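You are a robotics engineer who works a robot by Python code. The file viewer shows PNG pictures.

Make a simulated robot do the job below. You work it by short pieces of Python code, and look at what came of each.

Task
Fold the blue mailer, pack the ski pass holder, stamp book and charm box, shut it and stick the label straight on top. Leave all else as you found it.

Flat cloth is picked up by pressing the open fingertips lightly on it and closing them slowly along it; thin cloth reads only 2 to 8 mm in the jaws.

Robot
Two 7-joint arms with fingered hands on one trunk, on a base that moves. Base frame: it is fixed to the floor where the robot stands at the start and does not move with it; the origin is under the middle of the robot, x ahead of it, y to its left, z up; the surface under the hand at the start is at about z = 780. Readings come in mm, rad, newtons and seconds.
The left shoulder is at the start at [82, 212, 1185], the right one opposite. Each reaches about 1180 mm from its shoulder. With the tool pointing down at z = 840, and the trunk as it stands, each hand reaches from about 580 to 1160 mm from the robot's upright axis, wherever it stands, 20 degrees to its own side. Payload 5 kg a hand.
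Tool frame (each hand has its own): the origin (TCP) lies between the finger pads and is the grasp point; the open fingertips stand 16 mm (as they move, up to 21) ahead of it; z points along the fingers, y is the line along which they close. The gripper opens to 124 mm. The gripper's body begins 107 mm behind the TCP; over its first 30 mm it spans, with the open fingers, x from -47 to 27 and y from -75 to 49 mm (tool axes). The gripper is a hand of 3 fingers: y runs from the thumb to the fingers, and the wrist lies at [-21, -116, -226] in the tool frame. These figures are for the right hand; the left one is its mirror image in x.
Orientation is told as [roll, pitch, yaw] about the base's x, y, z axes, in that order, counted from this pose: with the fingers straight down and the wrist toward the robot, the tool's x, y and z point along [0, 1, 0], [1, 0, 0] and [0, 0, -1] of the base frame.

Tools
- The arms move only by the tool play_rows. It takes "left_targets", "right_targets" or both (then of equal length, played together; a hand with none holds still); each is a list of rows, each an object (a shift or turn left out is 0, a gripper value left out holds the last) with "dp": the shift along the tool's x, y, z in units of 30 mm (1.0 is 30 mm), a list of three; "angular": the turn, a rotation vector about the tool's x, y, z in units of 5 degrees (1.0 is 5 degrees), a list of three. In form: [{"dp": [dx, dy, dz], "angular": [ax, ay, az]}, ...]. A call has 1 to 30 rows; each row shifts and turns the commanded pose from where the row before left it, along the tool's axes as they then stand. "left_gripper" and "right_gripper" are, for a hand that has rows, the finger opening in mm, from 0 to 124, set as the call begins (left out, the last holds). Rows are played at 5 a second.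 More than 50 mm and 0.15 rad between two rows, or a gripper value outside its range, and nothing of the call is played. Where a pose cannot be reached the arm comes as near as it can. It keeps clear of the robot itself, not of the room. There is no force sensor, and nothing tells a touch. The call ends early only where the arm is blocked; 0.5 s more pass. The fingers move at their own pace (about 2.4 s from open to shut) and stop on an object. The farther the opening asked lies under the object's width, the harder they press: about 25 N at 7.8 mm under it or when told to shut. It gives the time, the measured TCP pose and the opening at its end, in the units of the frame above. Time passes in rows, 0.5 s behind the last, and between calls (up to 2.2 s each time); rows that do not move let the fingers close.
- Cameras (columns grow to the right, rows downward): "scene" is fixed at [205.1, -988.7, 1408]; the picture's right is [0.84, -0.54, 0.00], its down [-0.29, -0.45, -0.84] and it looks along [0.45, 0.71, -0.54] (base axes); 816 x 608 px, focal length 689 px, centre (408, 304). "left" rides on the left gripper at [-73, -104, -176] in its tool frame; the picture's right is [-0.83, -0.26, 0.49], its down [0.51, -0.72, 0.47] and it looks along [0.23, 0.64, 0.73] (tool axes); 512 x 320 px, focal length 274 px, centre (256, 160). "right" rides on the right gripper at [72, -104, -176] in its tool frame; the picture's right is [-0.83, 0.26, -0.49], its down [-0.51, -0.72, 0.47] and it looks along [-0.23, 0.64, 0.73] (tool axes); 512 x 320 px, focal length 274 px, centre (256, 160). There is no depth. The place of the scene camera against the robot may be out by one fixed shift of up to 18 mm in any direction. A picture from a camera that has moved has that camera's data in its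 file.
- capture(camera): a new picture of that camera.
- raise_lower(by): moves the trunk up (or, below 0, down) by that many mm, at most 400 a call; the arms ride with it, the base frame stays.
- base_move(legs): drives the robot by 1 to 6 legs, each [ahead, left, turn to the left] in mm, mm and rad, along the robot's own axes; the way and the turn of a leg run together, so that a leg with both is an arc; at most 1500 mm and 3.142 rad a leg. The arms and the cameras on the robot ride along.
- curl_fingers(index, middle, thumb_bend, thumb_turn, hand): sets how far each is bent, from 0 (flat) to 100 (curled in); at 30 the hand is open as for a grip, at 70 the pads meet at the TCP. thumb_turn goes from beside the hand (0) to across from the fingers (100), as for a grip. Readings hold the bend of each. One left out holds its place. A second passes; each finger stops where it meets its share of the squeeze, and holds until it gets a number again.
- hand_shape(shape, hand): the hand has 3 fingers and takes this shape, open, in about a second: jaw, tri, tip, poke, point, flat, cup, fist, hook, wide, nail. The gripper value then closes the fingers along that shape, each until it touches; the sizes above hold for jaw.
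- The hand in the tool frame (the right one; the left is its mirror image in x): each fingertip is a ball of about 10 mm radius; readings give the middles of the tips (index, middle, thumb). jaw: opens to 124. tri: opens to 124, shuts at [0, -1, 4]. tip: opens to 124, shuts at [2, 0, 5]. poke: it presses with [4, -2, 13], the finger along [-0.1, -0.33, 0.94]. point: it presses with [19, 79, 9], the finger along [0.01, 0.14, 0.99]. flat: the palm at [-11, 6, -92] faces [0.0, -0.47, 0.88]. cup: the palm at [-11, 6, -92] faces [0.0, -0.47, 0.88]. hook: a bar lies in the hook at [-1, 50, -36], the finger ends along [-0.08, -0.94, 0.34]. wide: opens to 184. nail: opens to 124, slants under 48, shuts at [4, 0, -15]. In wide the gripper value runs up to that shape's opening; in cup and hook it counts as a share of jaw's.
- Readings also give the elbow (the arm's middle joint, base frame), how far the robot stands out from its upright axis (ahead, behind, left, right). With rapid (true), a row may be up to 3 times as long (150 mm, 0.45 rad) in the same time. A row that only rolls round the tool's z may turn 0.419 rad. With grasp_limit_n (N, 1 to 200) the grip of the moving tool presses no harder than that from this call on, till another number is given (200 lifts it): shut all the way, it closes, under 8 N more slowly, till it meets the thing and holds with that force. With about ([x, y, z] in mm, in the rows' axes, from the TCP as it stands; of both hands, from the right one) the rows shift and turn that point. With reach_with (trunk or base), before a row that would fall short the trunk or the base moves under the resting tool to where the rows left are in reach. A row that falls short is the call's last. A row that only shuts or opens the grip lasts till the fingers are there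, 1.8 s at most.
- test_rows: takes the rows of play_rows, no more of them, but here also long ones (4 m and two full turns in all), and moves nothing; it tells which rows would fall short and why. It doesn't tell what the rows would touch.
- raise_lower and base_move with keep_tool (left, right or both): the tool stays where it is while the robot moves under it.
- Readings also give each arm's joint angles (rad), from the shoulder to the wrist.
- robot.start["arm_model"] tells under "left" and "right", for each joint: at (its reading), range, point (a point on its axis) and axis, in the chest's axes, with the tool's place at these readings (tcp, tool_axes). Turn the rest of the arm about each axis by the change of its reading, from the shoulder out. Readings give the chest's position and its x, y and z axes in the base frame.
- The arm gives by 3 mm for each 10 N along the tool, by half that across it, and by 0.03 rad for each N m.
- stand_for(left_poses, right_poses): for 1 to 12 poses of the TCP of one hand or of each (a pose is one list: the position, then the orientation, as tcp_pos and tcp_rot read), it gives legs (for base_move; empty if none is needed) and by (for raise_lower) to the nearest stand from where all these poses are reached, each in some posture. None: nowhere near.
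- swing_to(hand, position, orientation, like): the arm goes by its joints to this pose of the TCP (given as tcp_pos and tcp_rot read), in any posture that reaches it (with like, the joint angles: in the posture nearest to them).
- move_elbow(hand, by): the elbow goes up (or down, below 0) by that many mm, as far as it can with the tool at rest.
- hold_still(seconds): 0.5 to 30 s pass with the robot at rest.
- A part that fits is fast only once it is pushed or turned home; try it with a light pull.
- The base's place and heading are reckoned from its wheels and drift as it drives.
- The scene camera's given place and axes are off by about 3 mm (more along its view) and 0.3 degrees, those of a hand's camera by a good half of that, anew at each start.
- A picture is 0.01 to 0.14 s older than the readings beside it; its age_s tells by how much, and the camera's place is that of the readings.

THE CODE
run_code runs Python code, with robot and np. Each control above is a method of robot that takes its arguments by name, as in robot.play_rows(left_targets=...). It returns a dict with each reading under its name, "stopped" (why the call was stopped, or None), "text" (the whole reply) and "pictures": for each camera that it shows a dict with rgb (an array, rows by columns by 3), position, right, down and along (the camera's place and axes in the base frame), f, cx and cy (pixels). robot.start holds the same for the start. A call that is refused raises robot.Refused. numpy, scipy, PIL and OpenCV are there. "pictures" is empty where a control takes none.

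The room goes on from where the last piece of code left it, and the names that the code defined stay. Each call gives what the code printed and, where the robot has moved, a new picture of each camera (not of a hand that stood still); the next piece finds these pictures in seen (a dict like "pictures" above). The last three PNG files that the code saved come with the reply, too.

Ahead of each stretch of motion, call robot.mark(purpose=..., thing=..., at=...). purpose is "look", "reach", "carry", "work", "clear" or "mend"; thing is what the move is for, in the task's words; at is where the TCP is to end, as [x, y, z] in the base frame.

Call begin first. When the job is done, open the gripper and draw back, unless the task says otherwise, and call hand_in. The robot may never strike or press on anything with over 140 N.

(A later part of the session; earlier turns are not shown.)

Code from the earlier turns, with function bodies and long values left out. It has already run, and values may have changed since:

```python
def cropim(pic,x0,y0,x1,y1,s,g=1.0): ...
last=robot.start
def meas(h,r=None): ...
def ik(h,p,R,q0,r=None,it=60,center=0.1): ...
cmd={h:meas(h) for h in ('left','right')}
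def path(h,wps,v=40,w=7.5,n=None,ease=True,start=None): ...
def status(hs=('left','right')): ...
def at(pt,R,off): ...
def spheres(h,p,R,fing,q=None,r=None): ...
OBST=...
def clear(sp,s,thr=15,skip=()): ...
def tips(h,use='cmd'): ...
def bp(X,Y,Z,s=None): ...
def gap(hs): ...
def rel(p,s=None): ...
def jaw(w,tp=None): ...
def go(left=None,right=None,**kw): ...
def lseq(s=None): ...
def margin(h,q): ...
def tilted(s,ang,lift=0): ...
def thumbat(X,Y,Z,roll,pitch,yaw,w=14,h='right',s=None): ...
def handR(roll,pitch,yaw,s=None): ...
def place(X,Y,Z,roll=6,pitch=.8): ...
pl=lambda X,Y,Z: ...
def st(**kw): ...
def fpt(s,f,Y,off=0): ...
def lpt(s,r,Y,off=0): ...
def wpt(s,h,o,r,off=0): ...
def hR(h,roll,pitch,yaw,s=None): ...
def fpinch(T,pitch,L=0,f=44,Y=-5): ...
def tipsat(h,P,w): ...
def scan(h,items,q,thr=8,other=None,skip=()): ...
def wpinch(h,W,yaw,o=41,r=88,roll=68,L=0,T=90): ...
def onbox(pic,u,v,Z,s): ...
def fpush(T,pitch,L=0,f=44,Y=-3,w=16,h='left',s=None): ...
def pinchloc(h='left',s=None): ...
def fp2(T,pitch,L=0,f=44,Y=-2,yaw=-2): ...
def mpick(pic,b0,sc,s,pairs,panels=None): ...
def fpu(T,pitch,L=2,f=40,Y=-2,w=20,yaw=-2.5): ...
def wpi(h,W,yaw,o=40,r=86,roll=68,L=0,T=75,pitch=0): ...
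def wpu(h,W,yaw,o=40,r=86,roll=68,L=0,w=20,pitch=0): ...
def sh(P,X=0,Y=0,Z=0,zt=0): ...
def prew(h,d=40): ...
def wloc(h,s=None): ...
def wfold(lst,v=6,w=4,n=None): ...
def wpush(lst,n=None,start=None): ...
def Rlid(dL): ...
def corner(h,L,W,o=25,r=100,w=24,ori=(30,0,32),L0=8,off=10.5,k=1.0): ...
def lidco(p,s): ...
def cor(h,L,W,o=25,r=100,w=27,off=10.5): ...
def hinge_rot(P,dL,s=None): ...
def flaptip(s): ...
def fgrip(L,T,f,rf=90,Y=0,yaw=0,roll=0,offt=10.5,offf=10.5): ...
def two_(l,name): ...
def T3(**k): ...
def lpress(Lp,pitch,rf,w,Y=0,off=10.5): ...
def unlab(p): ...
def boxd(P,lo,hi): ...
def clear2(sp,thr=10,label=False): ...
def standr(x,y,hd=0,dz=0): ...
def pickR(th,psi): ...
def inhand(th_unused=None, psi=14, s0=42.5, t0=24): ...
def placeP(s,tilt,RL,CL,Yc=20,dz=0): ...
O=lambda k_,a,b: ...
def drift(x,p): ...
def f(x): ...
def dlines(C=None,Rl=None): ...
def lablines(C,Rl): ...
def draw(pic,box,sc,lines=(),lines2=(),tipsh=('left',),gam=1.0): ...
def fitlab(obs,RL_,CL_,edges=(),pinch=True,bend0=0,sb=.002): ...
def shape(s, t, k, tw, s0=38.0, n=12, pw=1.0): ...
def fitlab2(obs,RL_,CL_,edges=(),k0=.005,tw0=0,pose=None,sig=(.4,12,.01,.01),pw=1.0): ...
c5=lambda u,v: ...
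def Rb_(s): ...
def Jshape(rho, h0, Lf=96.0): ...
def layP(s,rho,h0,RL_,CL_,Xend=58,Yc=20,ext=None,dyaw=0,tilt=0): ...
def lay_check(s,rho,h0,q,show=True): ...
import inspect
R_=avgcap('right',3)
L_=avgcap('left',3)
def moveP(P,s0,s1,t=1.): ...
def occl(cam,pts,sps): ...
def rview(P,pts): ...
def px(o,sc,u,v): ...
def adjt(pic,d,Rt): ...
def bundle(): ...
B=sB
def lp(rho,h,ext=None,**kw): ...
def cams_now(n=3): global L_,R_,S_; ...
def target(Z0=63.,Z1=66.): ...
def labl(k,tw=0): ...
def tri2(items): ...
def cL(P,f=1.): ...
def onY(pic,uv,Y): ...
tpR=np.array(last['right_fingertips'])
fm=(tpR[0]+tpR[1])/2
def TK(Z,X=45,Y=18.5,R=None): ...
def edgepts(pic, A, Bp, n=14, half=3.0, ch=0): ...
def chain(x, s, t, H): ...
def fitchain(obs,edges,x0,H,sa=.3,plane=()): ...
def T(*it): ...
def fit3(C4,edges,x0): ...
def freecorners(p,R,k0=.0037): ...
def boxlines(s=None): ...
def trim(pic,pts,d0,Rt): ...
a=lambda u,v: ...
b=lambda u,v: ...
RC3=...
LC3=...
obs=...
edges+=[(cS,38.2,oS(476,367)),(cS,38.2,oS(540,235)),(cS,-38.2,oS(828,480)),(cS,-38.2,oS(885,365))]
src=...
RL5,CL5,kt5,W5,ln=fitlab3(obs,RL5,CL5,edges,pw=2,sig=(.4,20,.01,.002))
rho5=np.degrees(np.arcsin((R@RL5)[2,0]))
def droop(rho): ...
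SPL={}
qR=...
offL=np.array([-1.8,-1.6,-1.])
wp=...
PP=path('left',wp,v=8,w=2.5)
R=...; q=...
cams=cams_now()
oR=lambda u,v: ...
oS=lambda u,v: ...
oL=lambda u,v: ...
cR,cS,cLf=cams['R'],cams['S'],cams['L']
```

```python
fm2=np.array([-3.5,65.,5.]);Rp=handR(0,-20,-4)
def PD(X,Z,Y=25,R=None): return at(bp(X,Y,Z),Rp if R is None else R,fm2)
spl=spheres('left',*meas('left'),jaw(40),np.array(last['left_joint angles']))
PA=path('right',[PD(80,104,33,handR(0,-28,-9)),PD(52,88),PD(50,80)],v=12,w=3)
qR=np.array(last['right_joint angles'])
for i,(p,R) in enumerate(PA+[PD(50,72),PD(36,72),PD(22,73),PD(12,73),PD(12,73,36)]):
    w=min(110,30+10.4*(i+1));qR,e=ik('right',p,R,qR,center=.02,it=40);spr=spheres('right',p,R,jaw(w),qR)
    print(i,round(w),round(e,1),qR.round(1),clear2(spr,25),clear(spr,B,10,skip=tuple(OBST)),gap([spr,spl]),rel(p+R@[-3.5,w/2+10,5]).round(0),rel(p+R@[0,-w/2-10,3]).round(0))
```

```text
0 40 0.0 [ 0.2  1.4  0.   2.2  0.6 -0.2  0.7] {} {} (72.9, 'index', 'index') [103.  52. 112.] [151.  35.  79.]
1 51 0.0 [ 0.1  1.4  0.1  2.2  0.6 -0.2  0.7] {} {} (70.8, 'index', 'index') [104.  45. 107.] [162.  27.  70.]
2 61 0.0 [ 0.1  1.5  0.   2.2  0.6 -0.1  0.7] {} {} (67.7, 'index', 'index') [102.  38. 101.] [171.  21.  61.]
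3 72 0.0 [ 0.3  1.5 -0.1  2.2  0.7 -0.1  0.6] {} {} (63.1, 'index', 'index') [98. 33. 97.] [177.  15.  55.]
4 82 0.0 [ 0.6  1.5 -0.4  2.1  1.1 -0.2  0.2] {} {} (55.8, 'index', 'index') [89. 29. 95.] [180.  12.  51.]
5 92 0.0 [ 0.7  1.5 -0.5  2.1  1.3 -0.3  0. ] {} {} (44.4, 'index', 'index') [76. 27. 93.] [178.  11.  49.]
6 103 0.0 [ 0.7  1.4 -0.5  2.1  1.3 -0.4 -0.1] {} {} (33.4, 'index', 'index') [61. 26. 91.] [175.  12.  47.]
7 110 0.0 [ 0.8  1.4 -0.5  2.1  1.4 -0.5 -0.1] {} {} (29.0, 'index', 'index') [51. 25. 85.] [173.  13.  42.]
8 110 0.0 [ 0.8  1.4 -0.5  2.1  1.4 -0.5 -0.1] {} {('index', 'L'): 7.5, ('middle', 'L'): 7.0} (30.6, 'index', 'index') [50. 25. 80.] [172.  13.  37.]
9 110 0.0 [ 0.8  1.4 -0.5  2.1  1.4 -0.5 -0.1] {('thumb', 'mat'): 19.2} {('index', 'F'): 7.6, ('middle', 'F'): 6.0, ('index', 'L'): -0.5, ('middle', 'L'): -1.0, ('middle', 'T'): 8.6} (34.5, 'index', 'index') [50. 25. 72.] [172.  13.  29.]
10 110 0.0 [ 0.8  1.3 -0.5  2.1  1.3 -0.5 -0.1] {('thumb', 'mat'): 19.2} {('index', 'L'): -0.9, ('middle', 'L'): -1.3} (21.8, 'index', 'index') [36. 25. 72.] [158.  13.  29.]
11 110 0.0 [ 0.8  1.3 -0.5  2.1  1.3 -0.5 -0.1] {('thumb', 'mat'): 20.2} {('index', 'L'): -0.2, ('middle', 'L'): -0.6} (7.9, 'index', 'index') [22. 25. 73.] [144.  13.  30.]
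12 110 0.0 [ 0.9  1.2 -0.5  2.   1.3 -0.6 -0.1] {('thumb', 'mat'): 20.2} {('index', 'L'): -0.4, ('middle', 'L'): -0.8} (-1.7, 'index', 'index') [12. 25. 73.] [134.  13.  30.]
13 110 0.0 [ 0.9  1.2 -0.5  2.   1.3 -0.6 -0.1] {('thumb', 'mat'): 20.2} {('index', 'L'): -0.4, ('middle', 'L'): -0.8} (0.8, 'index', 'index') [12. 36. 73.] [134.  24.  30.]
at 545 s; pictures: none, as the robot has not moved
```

```python
Rp=handR(0,-18,-4)
PA=path('right',[PD(80,104,33,handR(0,-27,-9)),PD(52,88),PD(49,79)],v=12,w=3)
PA+=path('right',[PD(49,66)],n=3,start=PA[-1],ease=False);PA+=[PA[-1]]*2
robot.mark(purpose="work",thing="label",at=[float(x) for x in PA[-1][0]])
r=go(right=PA,rg=110,quiet=True);status(['right'])
print([rel(t).round(1) for t in tips('right','meas')])
def views(rb=(170,90,370,260),lb=(260,100,420,280),sb=(420,340,610,520)):
    global cams
    cams=cams_now()
    draw(cams['R'],rb,1200/(rb[2]-rb[0]),(),target(61.7,65.5),tipsh=()).save('b.png');draw(cams['L'],lb,1100/(lb[2]-lb[0]),(),(),tipsh=()).save('c.png');draw(cams['S'],sb,1140/(sb[2]-sb[0]),(),target(61.7,65.5),tipsh=()).save('a.png')
views()
```

```text
right tcp [ 524.9 -573.3  843.1] rpy [ -0.1 -19.1  21.6] | off cmd [-0.8  0.7  4.7] [ 0.3 -1.1 -0.1] | open 112.0 wide [34.0, 34.0, 34.0, 98.0]
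   tips [[8.3, 65.1, 4.8], [-15.8, 65.4, 4.5], [0.5, -65.5, 3.6]] -> [[580.5, -542.4, 859.9], [589.5, -564.7, 860.3], [468.3, -595.2, 818.2]] q [0.686, 1.3, -0.358, 2.082, 1.337, -0.55, -0.124] elbow [-71.1, -765.1, 1052.3]
[array([48.8, 12.4, 72.1]), array([50.4, 36.4, 72.6]), array([172.9,  11.3,  30.5])]
at 549 s; pictures: scene, right, b.png, c.png, a.png
```

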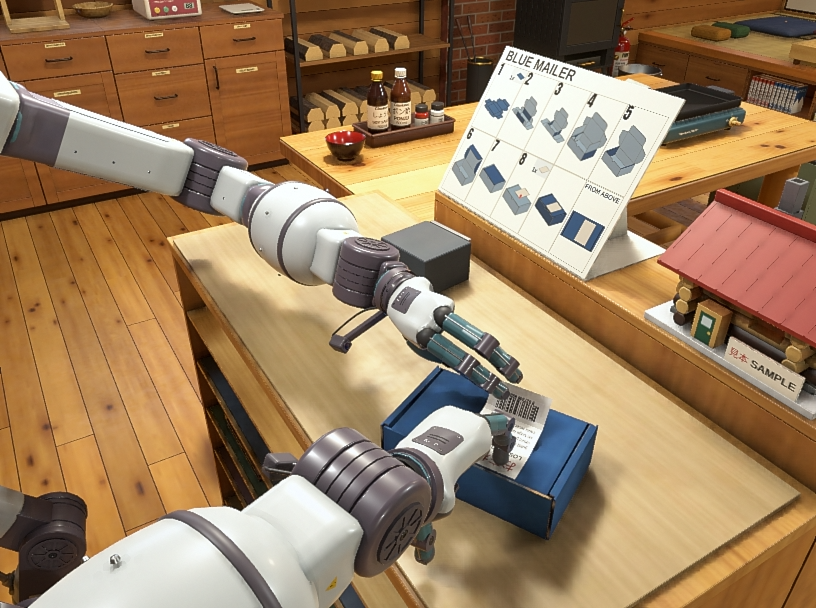

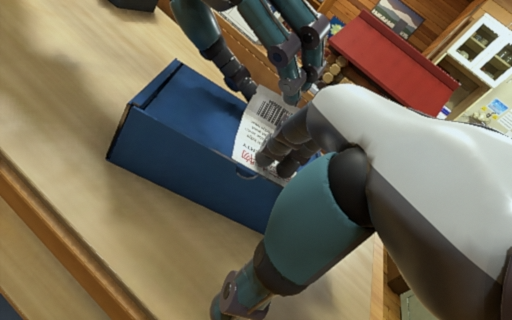

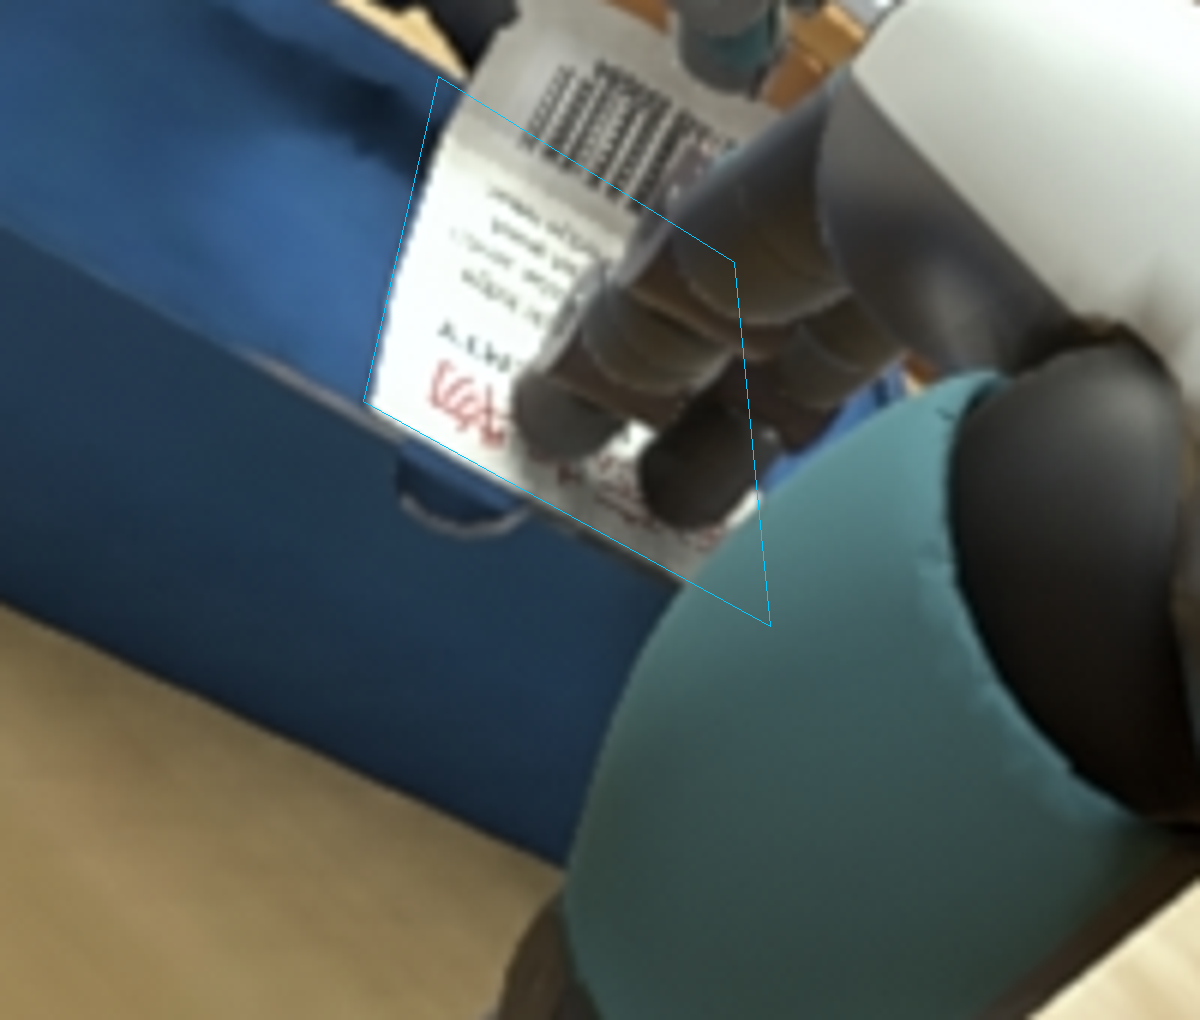

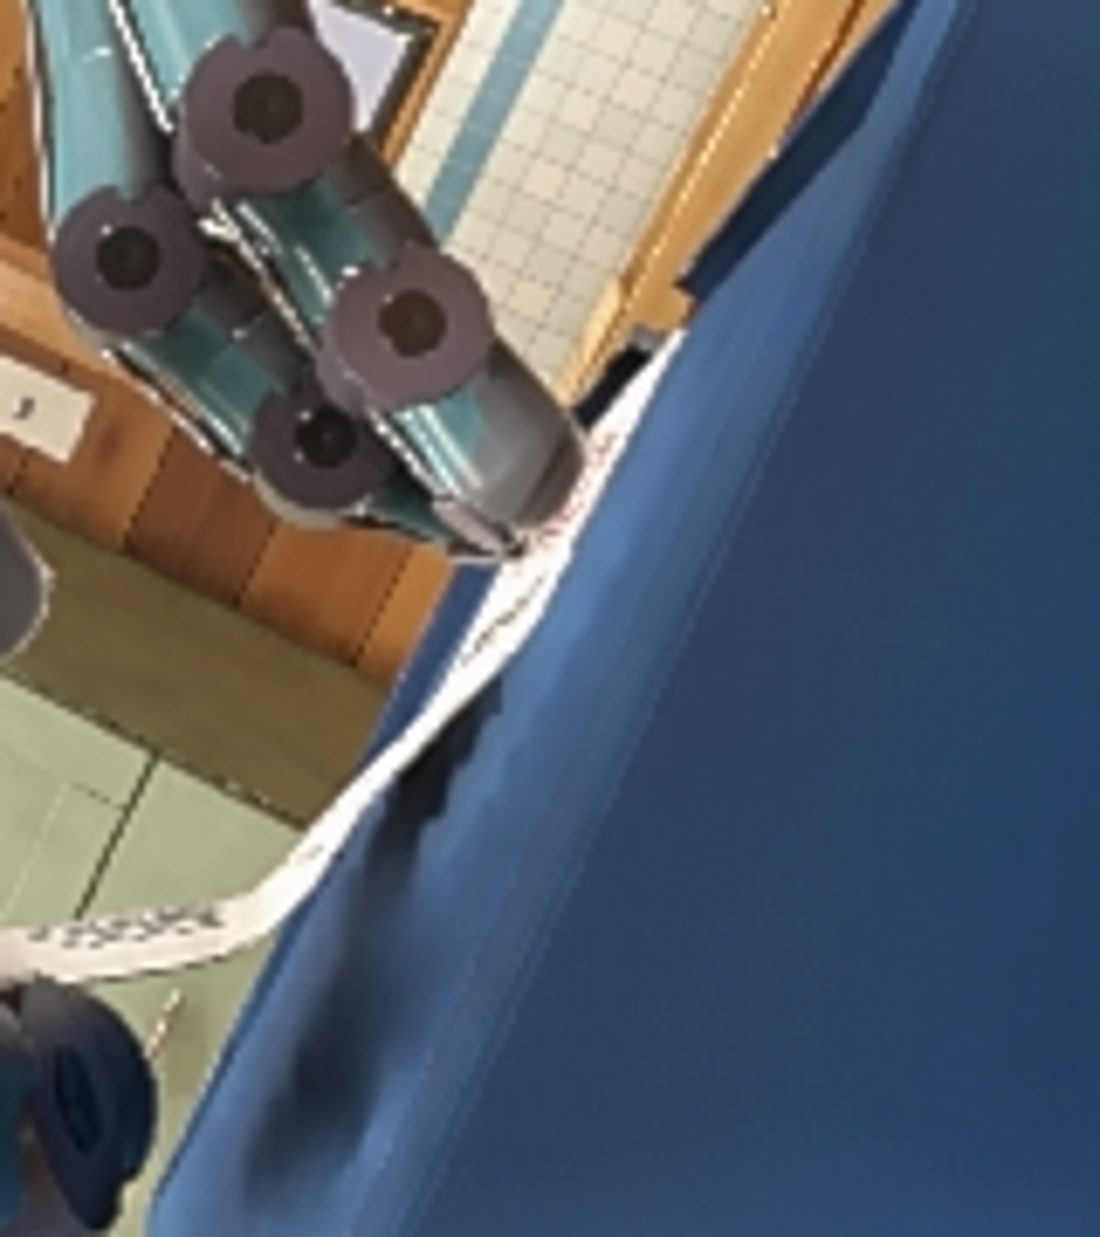

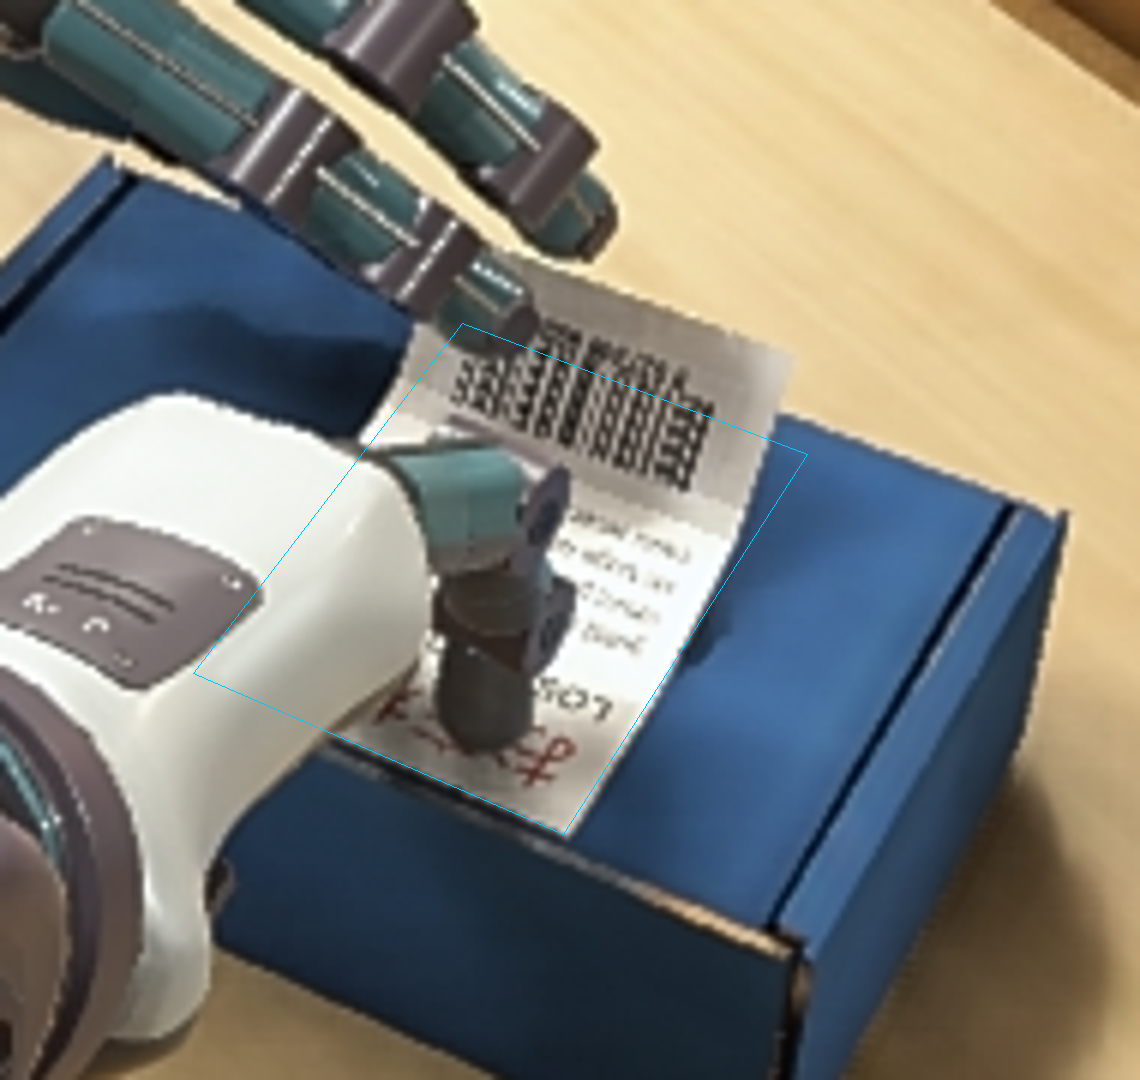

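```python
def dab(X0,X1,Y0=25,Y1=25,Zp=66,hold=2,Zup=79):
    return [PD(X0,72.5,Y0),PD(X0*.85+X1*.15,Zup,Y0*.85+Y1*.15),PD(X0*.15+X1*.85,Zup,Y0*.15+Y1*.85),PD(X1,74.5,Y1),PD(X1,69,Y1)]+[PD(X1,Zp,Y1)]*(1+hold)
PP=dab(49,36,25,27,65.5)+dab(36,22,27,30,66,Zup=81)+[PD(22,73,30),PD(24,81,30),PD(26,85,30)]
robot.mark(purpose="work",thing="label",at=[float(x) for x in PP[-1][0]])
r=go(right=PP,quiet=True);status(['right'])
print([rel(t).round(1) for t in tips('right','meas')])
views(lb=(250,110,400,280))
```

```text
right tcp [ 549.  -570.5  856.9] rpy [  0.2 -17.9  21.5] | off cmd [ 0.4 -2.  -0.5] [ 0.1  0.1 -0.1] | open 111.0 wide [35.0, 35.0, 34.0, 98.0]
   tips [[8.2, 64.3, 5.0], [-15.7, 63.8, 4.6], [0.5, -65.5, 3.6]] -> [[604.3, -539.8, 872.0], [612.6, -562.3, 872.1], [491.9, -592.5, 833.3]] q [0.796, 1.225, -0.382, 2.056, 1.314, -0.672, -0.11] elbow [-42.1, -758.0, 1022.4]
[array([26.3, 20.4, 84.2]), array([28.6, 44.2, 84.4]), array([150.4,  19.1,  45.6])]
at 553 s; pictures: scene, right, b.png, c.png, a.png
```

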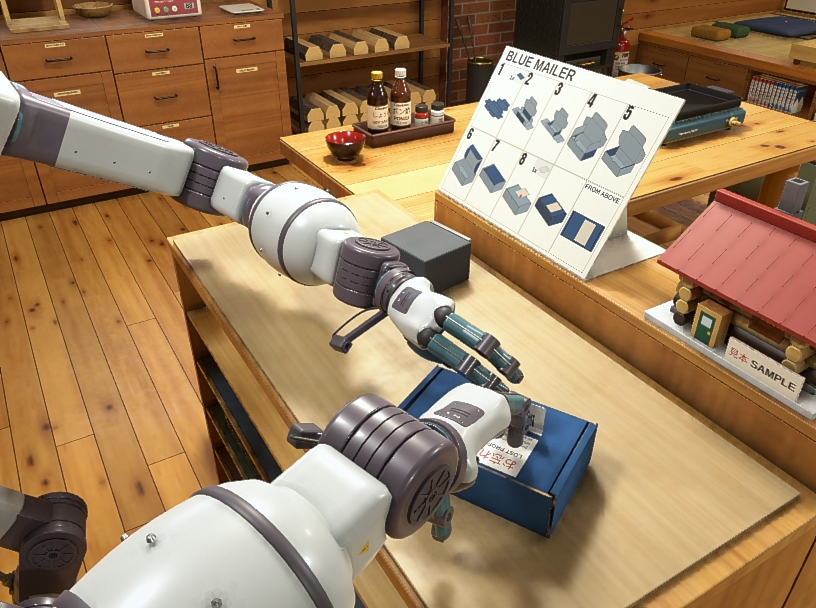

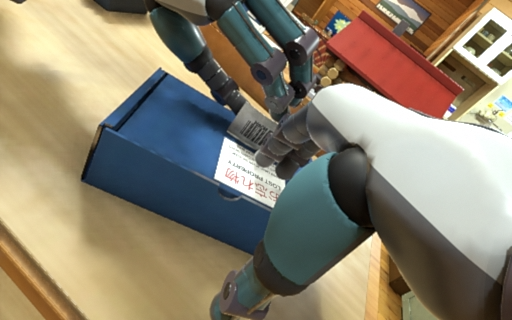

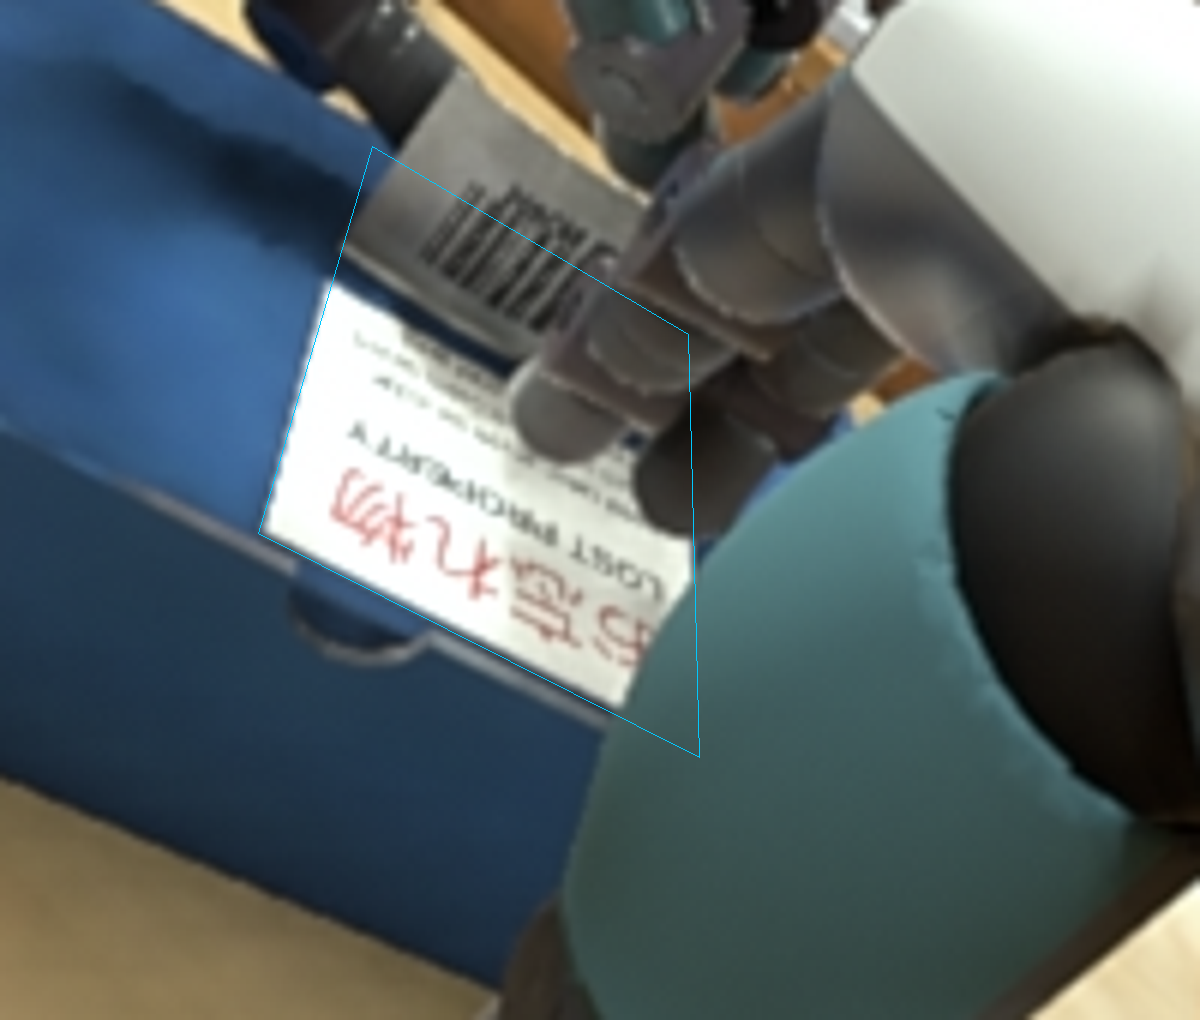

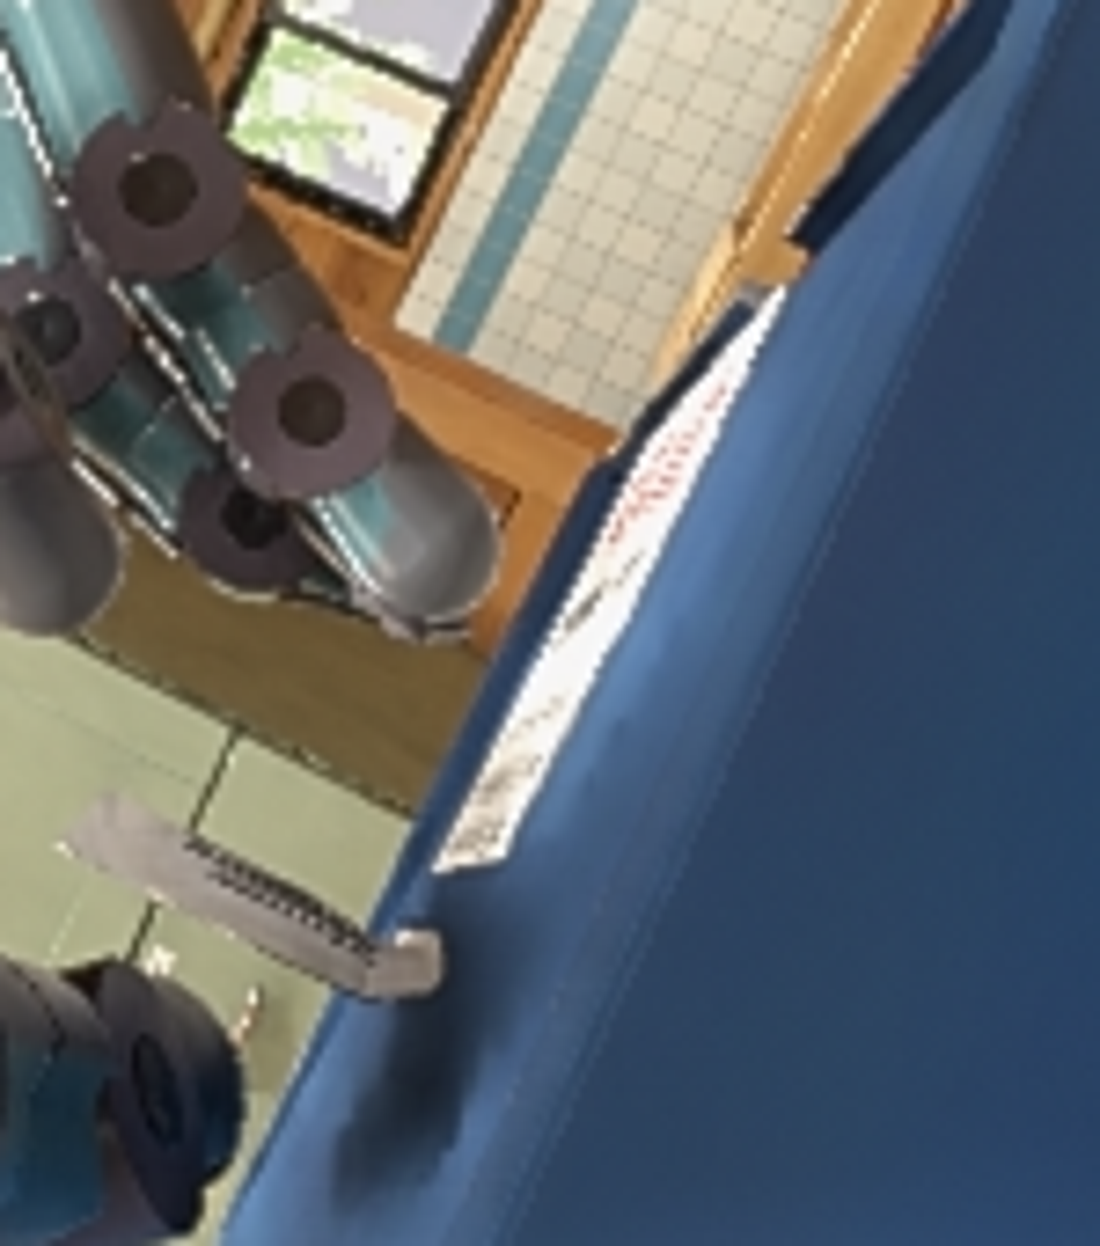

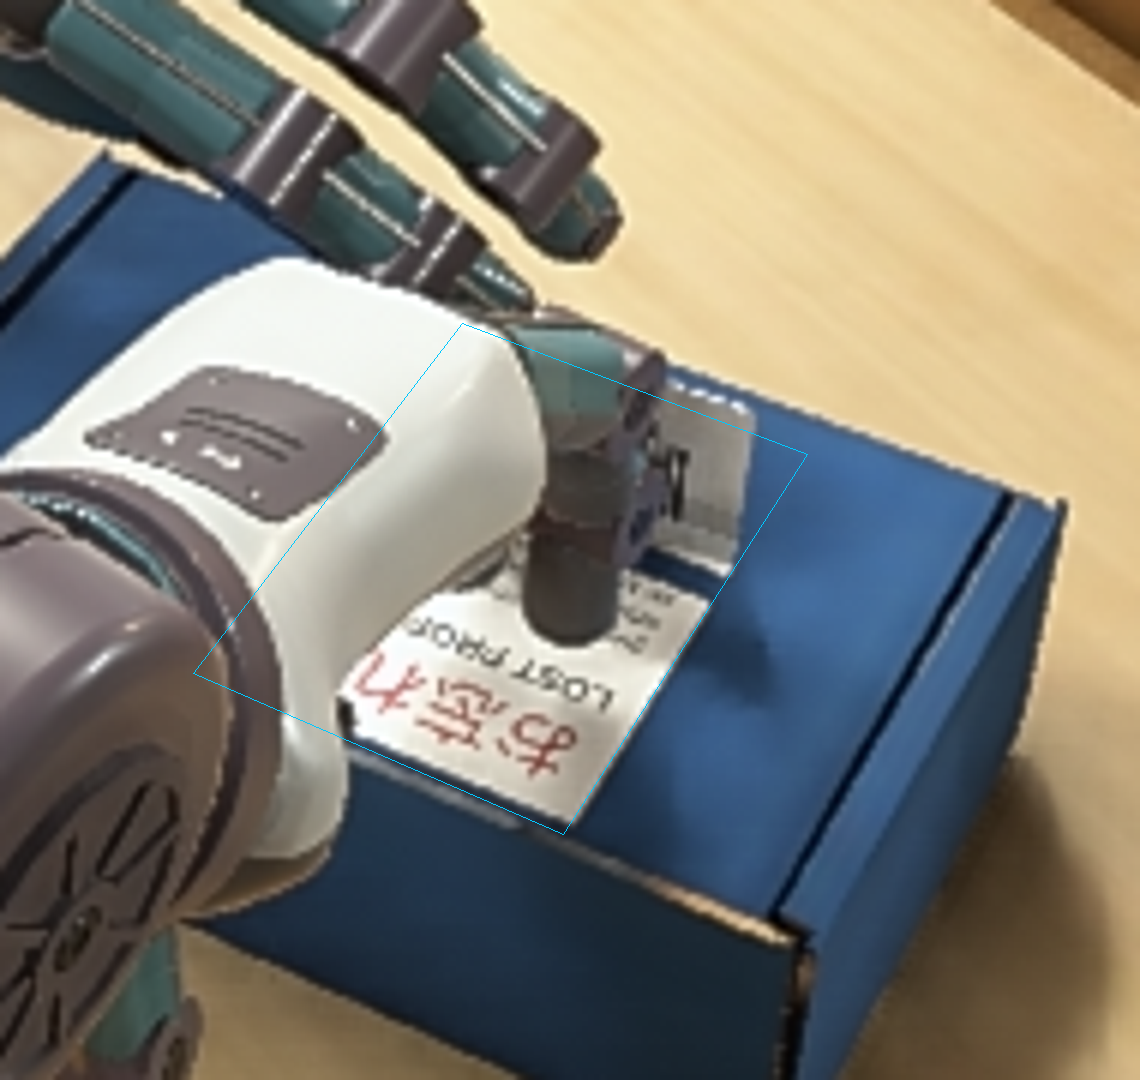

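```python
cams=cams_now(4)
draw(cams['L'],(235,190,335,290),11,(),(),tipsh=('left',)).save('c.png');draw(cams['R'],(195,75,295,165),11,(),(),tipsh=('left',)).save('b.png');draw(cams['S'],(370,335,610,545),5.4,(),boxlines(),tipsh=()).save('a.png')
status();print([rel(t).round(1) for t in tips('left','meas')])
```

```text
left tcp [ 636.3 -497.4  896.4] rpy [  49.1  -42.6 -120.6] | off cmd [-1.9 -1.1 -2.6] [0.2 0.1 0.1] | open 38.0 wide [57.0, 57.0, 58.0, 100.0]
   tips [[-8.7, 28.9, 5.7], [16.0, 29.3, 4.8], [0.2, -31.3, 4.1]] -> [[620.7, -521.0, 908.4], [640.6, -517.9, 922.8], [649.9, -480.7, 873.4]] q [1.517, 0.494, -1.337, 1.765, -0.197, -0.021, 0.656] elbow [526.2, 184.6, 940.8]
right tcp [ 549.  -570.5  856.9] rpy [  0.2 -17.9  21.5] | off cmd [ 0.4 -2.  -0.5] [ 0.1  0.1 -0.1] | open 111.0 wide [35.0, 35.0, 34.0, 98.0]
   tips [[8.2, 64.3, 5.0], [-15.7, 63.8, 4.6], [0.5, -65.5, 3.6]] -> [[604.3, -539.8, 872.0], [612.6, -562.3, 872.1], [491.9, -592.5, 833.3]] q [0.796, 1.225, -0.382, 2.056, 1.314, -0.672, -0.11] elbow [-42.1, -758.0, 1022.4]
[array([  3.3,  10.6, 120.6]), array([-15.9,  16.4, 135.1]), array([-40.5, -13.1,  85.6])]
at 553 s; pictures: c.png, b.png, a.png
```

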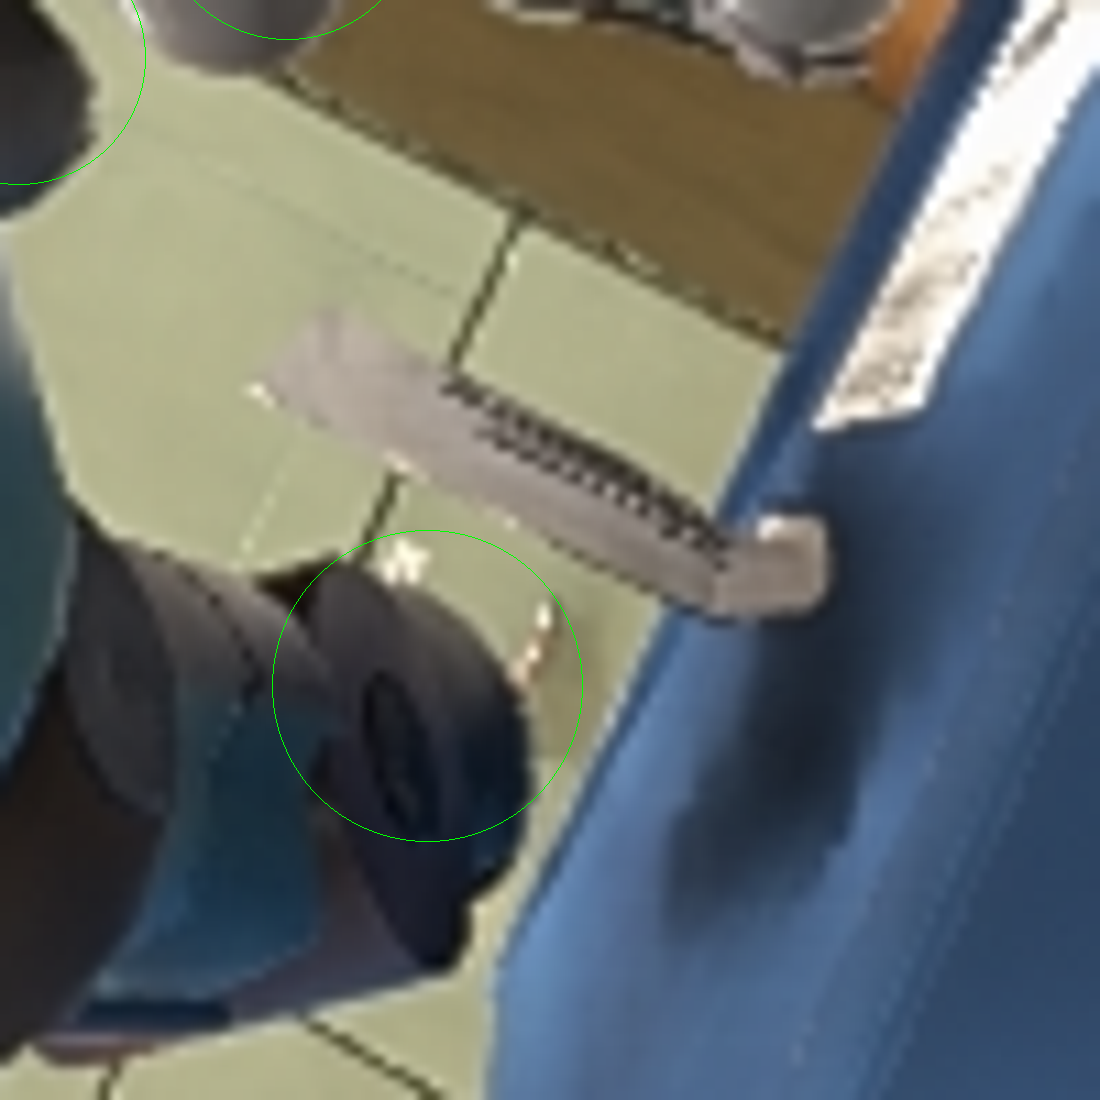

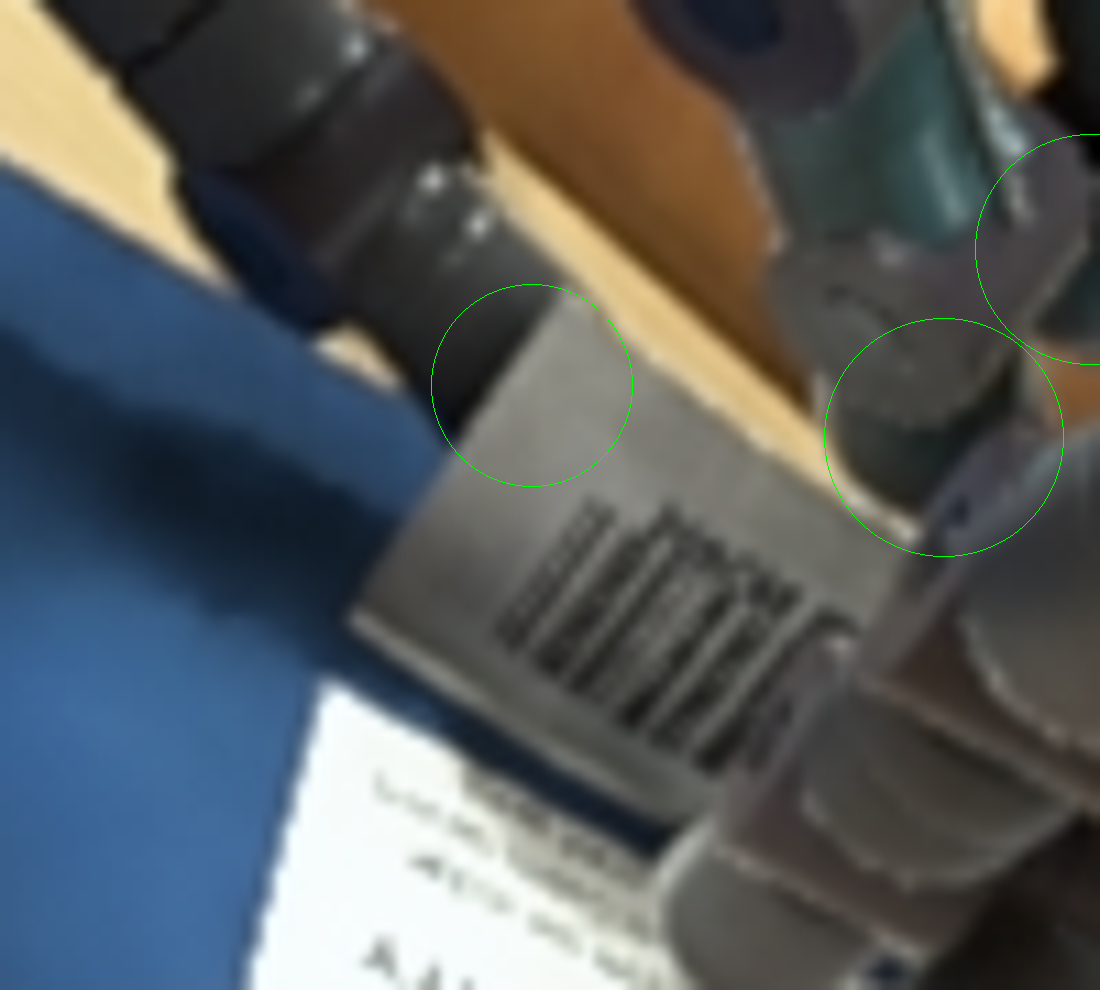

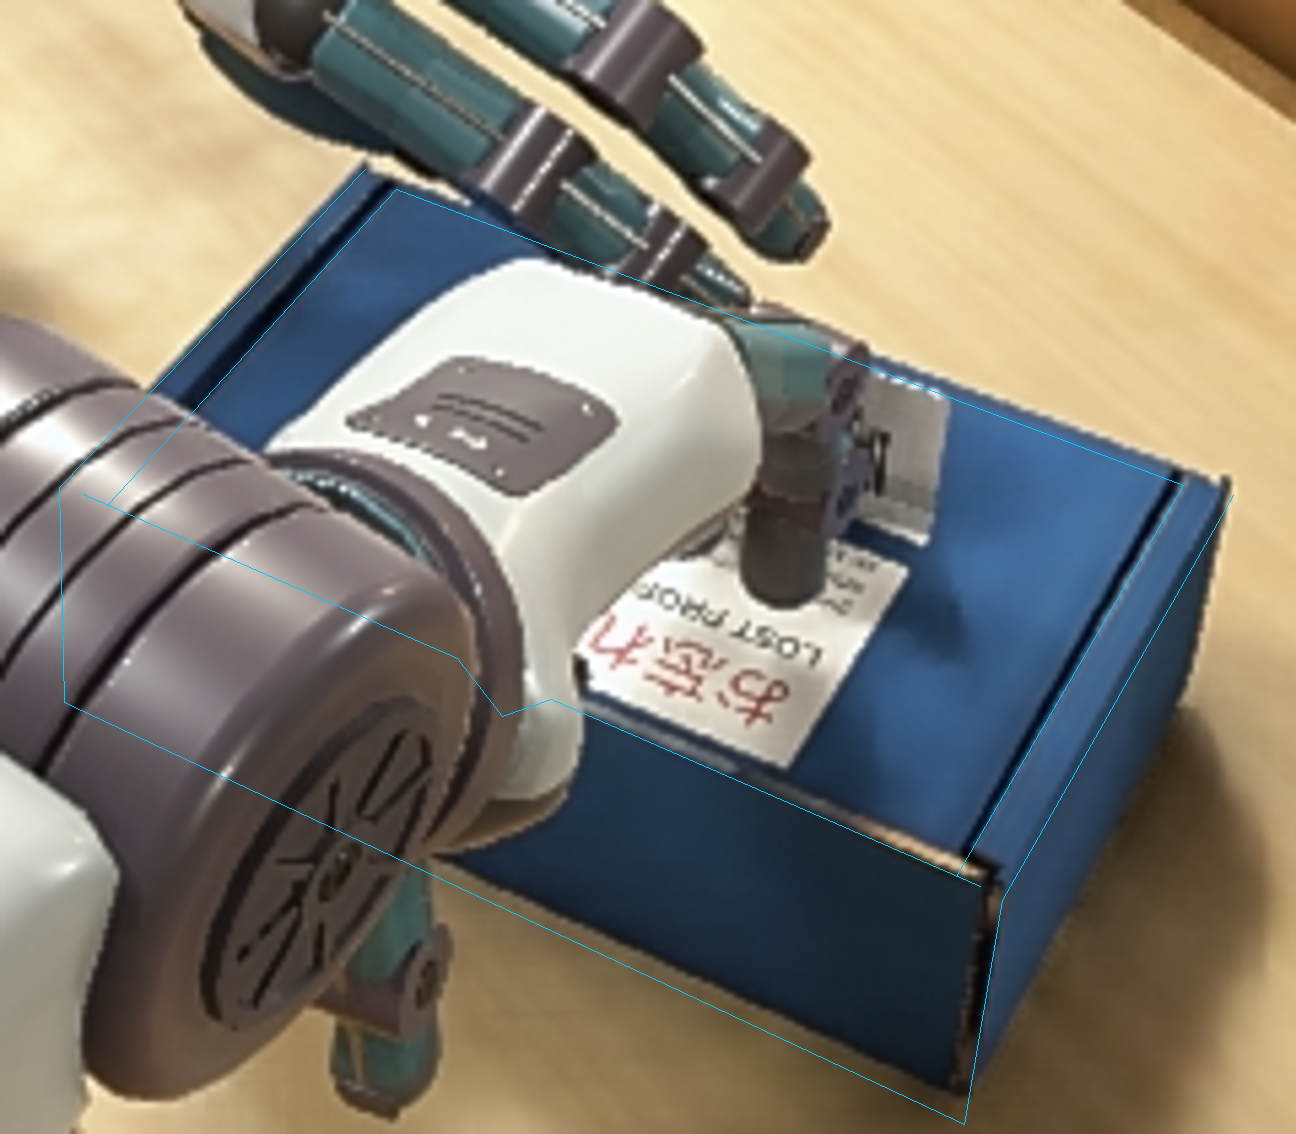

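```python
d=Rb_(B)@np.array([-2.2,-1.5,0]);B=dict(B,x=B['x']+d[0],y=B['y']+d[1],yaw=B['yaw']+.2)
PRr=[PD(25,79,32),PD(24,72,32),PD(24,66.5,32)]+[PD(24,66.5,32)]*4
L0=cmd['left'];L1=(L0[0]+Rb_(B)@np.array([-14,-3,4.]),L0[1])
PL=[L0]*3+path('left',[L1],n=4)
robot.mark(purpose="clear",thing="label",at=[float(x) for x in L1[0]])
r=go(left=PL,right=PRr,quiet=True);status()
views(rb=(170,70,370,240),lb=(230,110,400,290))
```

```text
left tcp [ 646.6 -487.4  901.8] rpy [  49.2  -42.6 -120.6] | off cmd [-2.9  0.1 -1.2] [0.1 0.1 0.1] | open 38.4 wide [57.0, 57.0, 58.0, 100.0]
   tips [[-8.7, 28.9, 5.7], [16.0, 29.3, 4.8], [0.2, -31.3, 4.1]] -> [[631.0, -511.0, 913.8], [650.8, -507.9, 928.2], [660.2, -470.7, 878.8]] q [1.529, 0.511, -1.335, 1.756, -0.188, 0.002, 0.661] elbow [531.2, 191.9, 947.3]
right tcp [ 552.4 -568.8  844. ] rpy [ -0.2 -19.3  21.6] | off cmd [-0.3 -1.6  5.1] [ 0.3 -1.2 -0.2] | open 111.2 wide [35.0, 34.0, 34.0, 98.0]
   tips [[8.9, 64.5, 4.5], [-14.8, 65.7, 5.7], [0.5, -65.5, 3.6]] -> [[607.1, -537.6, 861.0], [617.3, -559.1, 860.3], [495.8, -590.7, 819.0]] q [0.773, 1.208, -0.387, 2.044, 1.297, -0.634, -0.126] elbow [-44.2, -753.9, 1014.5]
at 555 s; pictures: scene, right, left, b.png, c.png, a.png
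```

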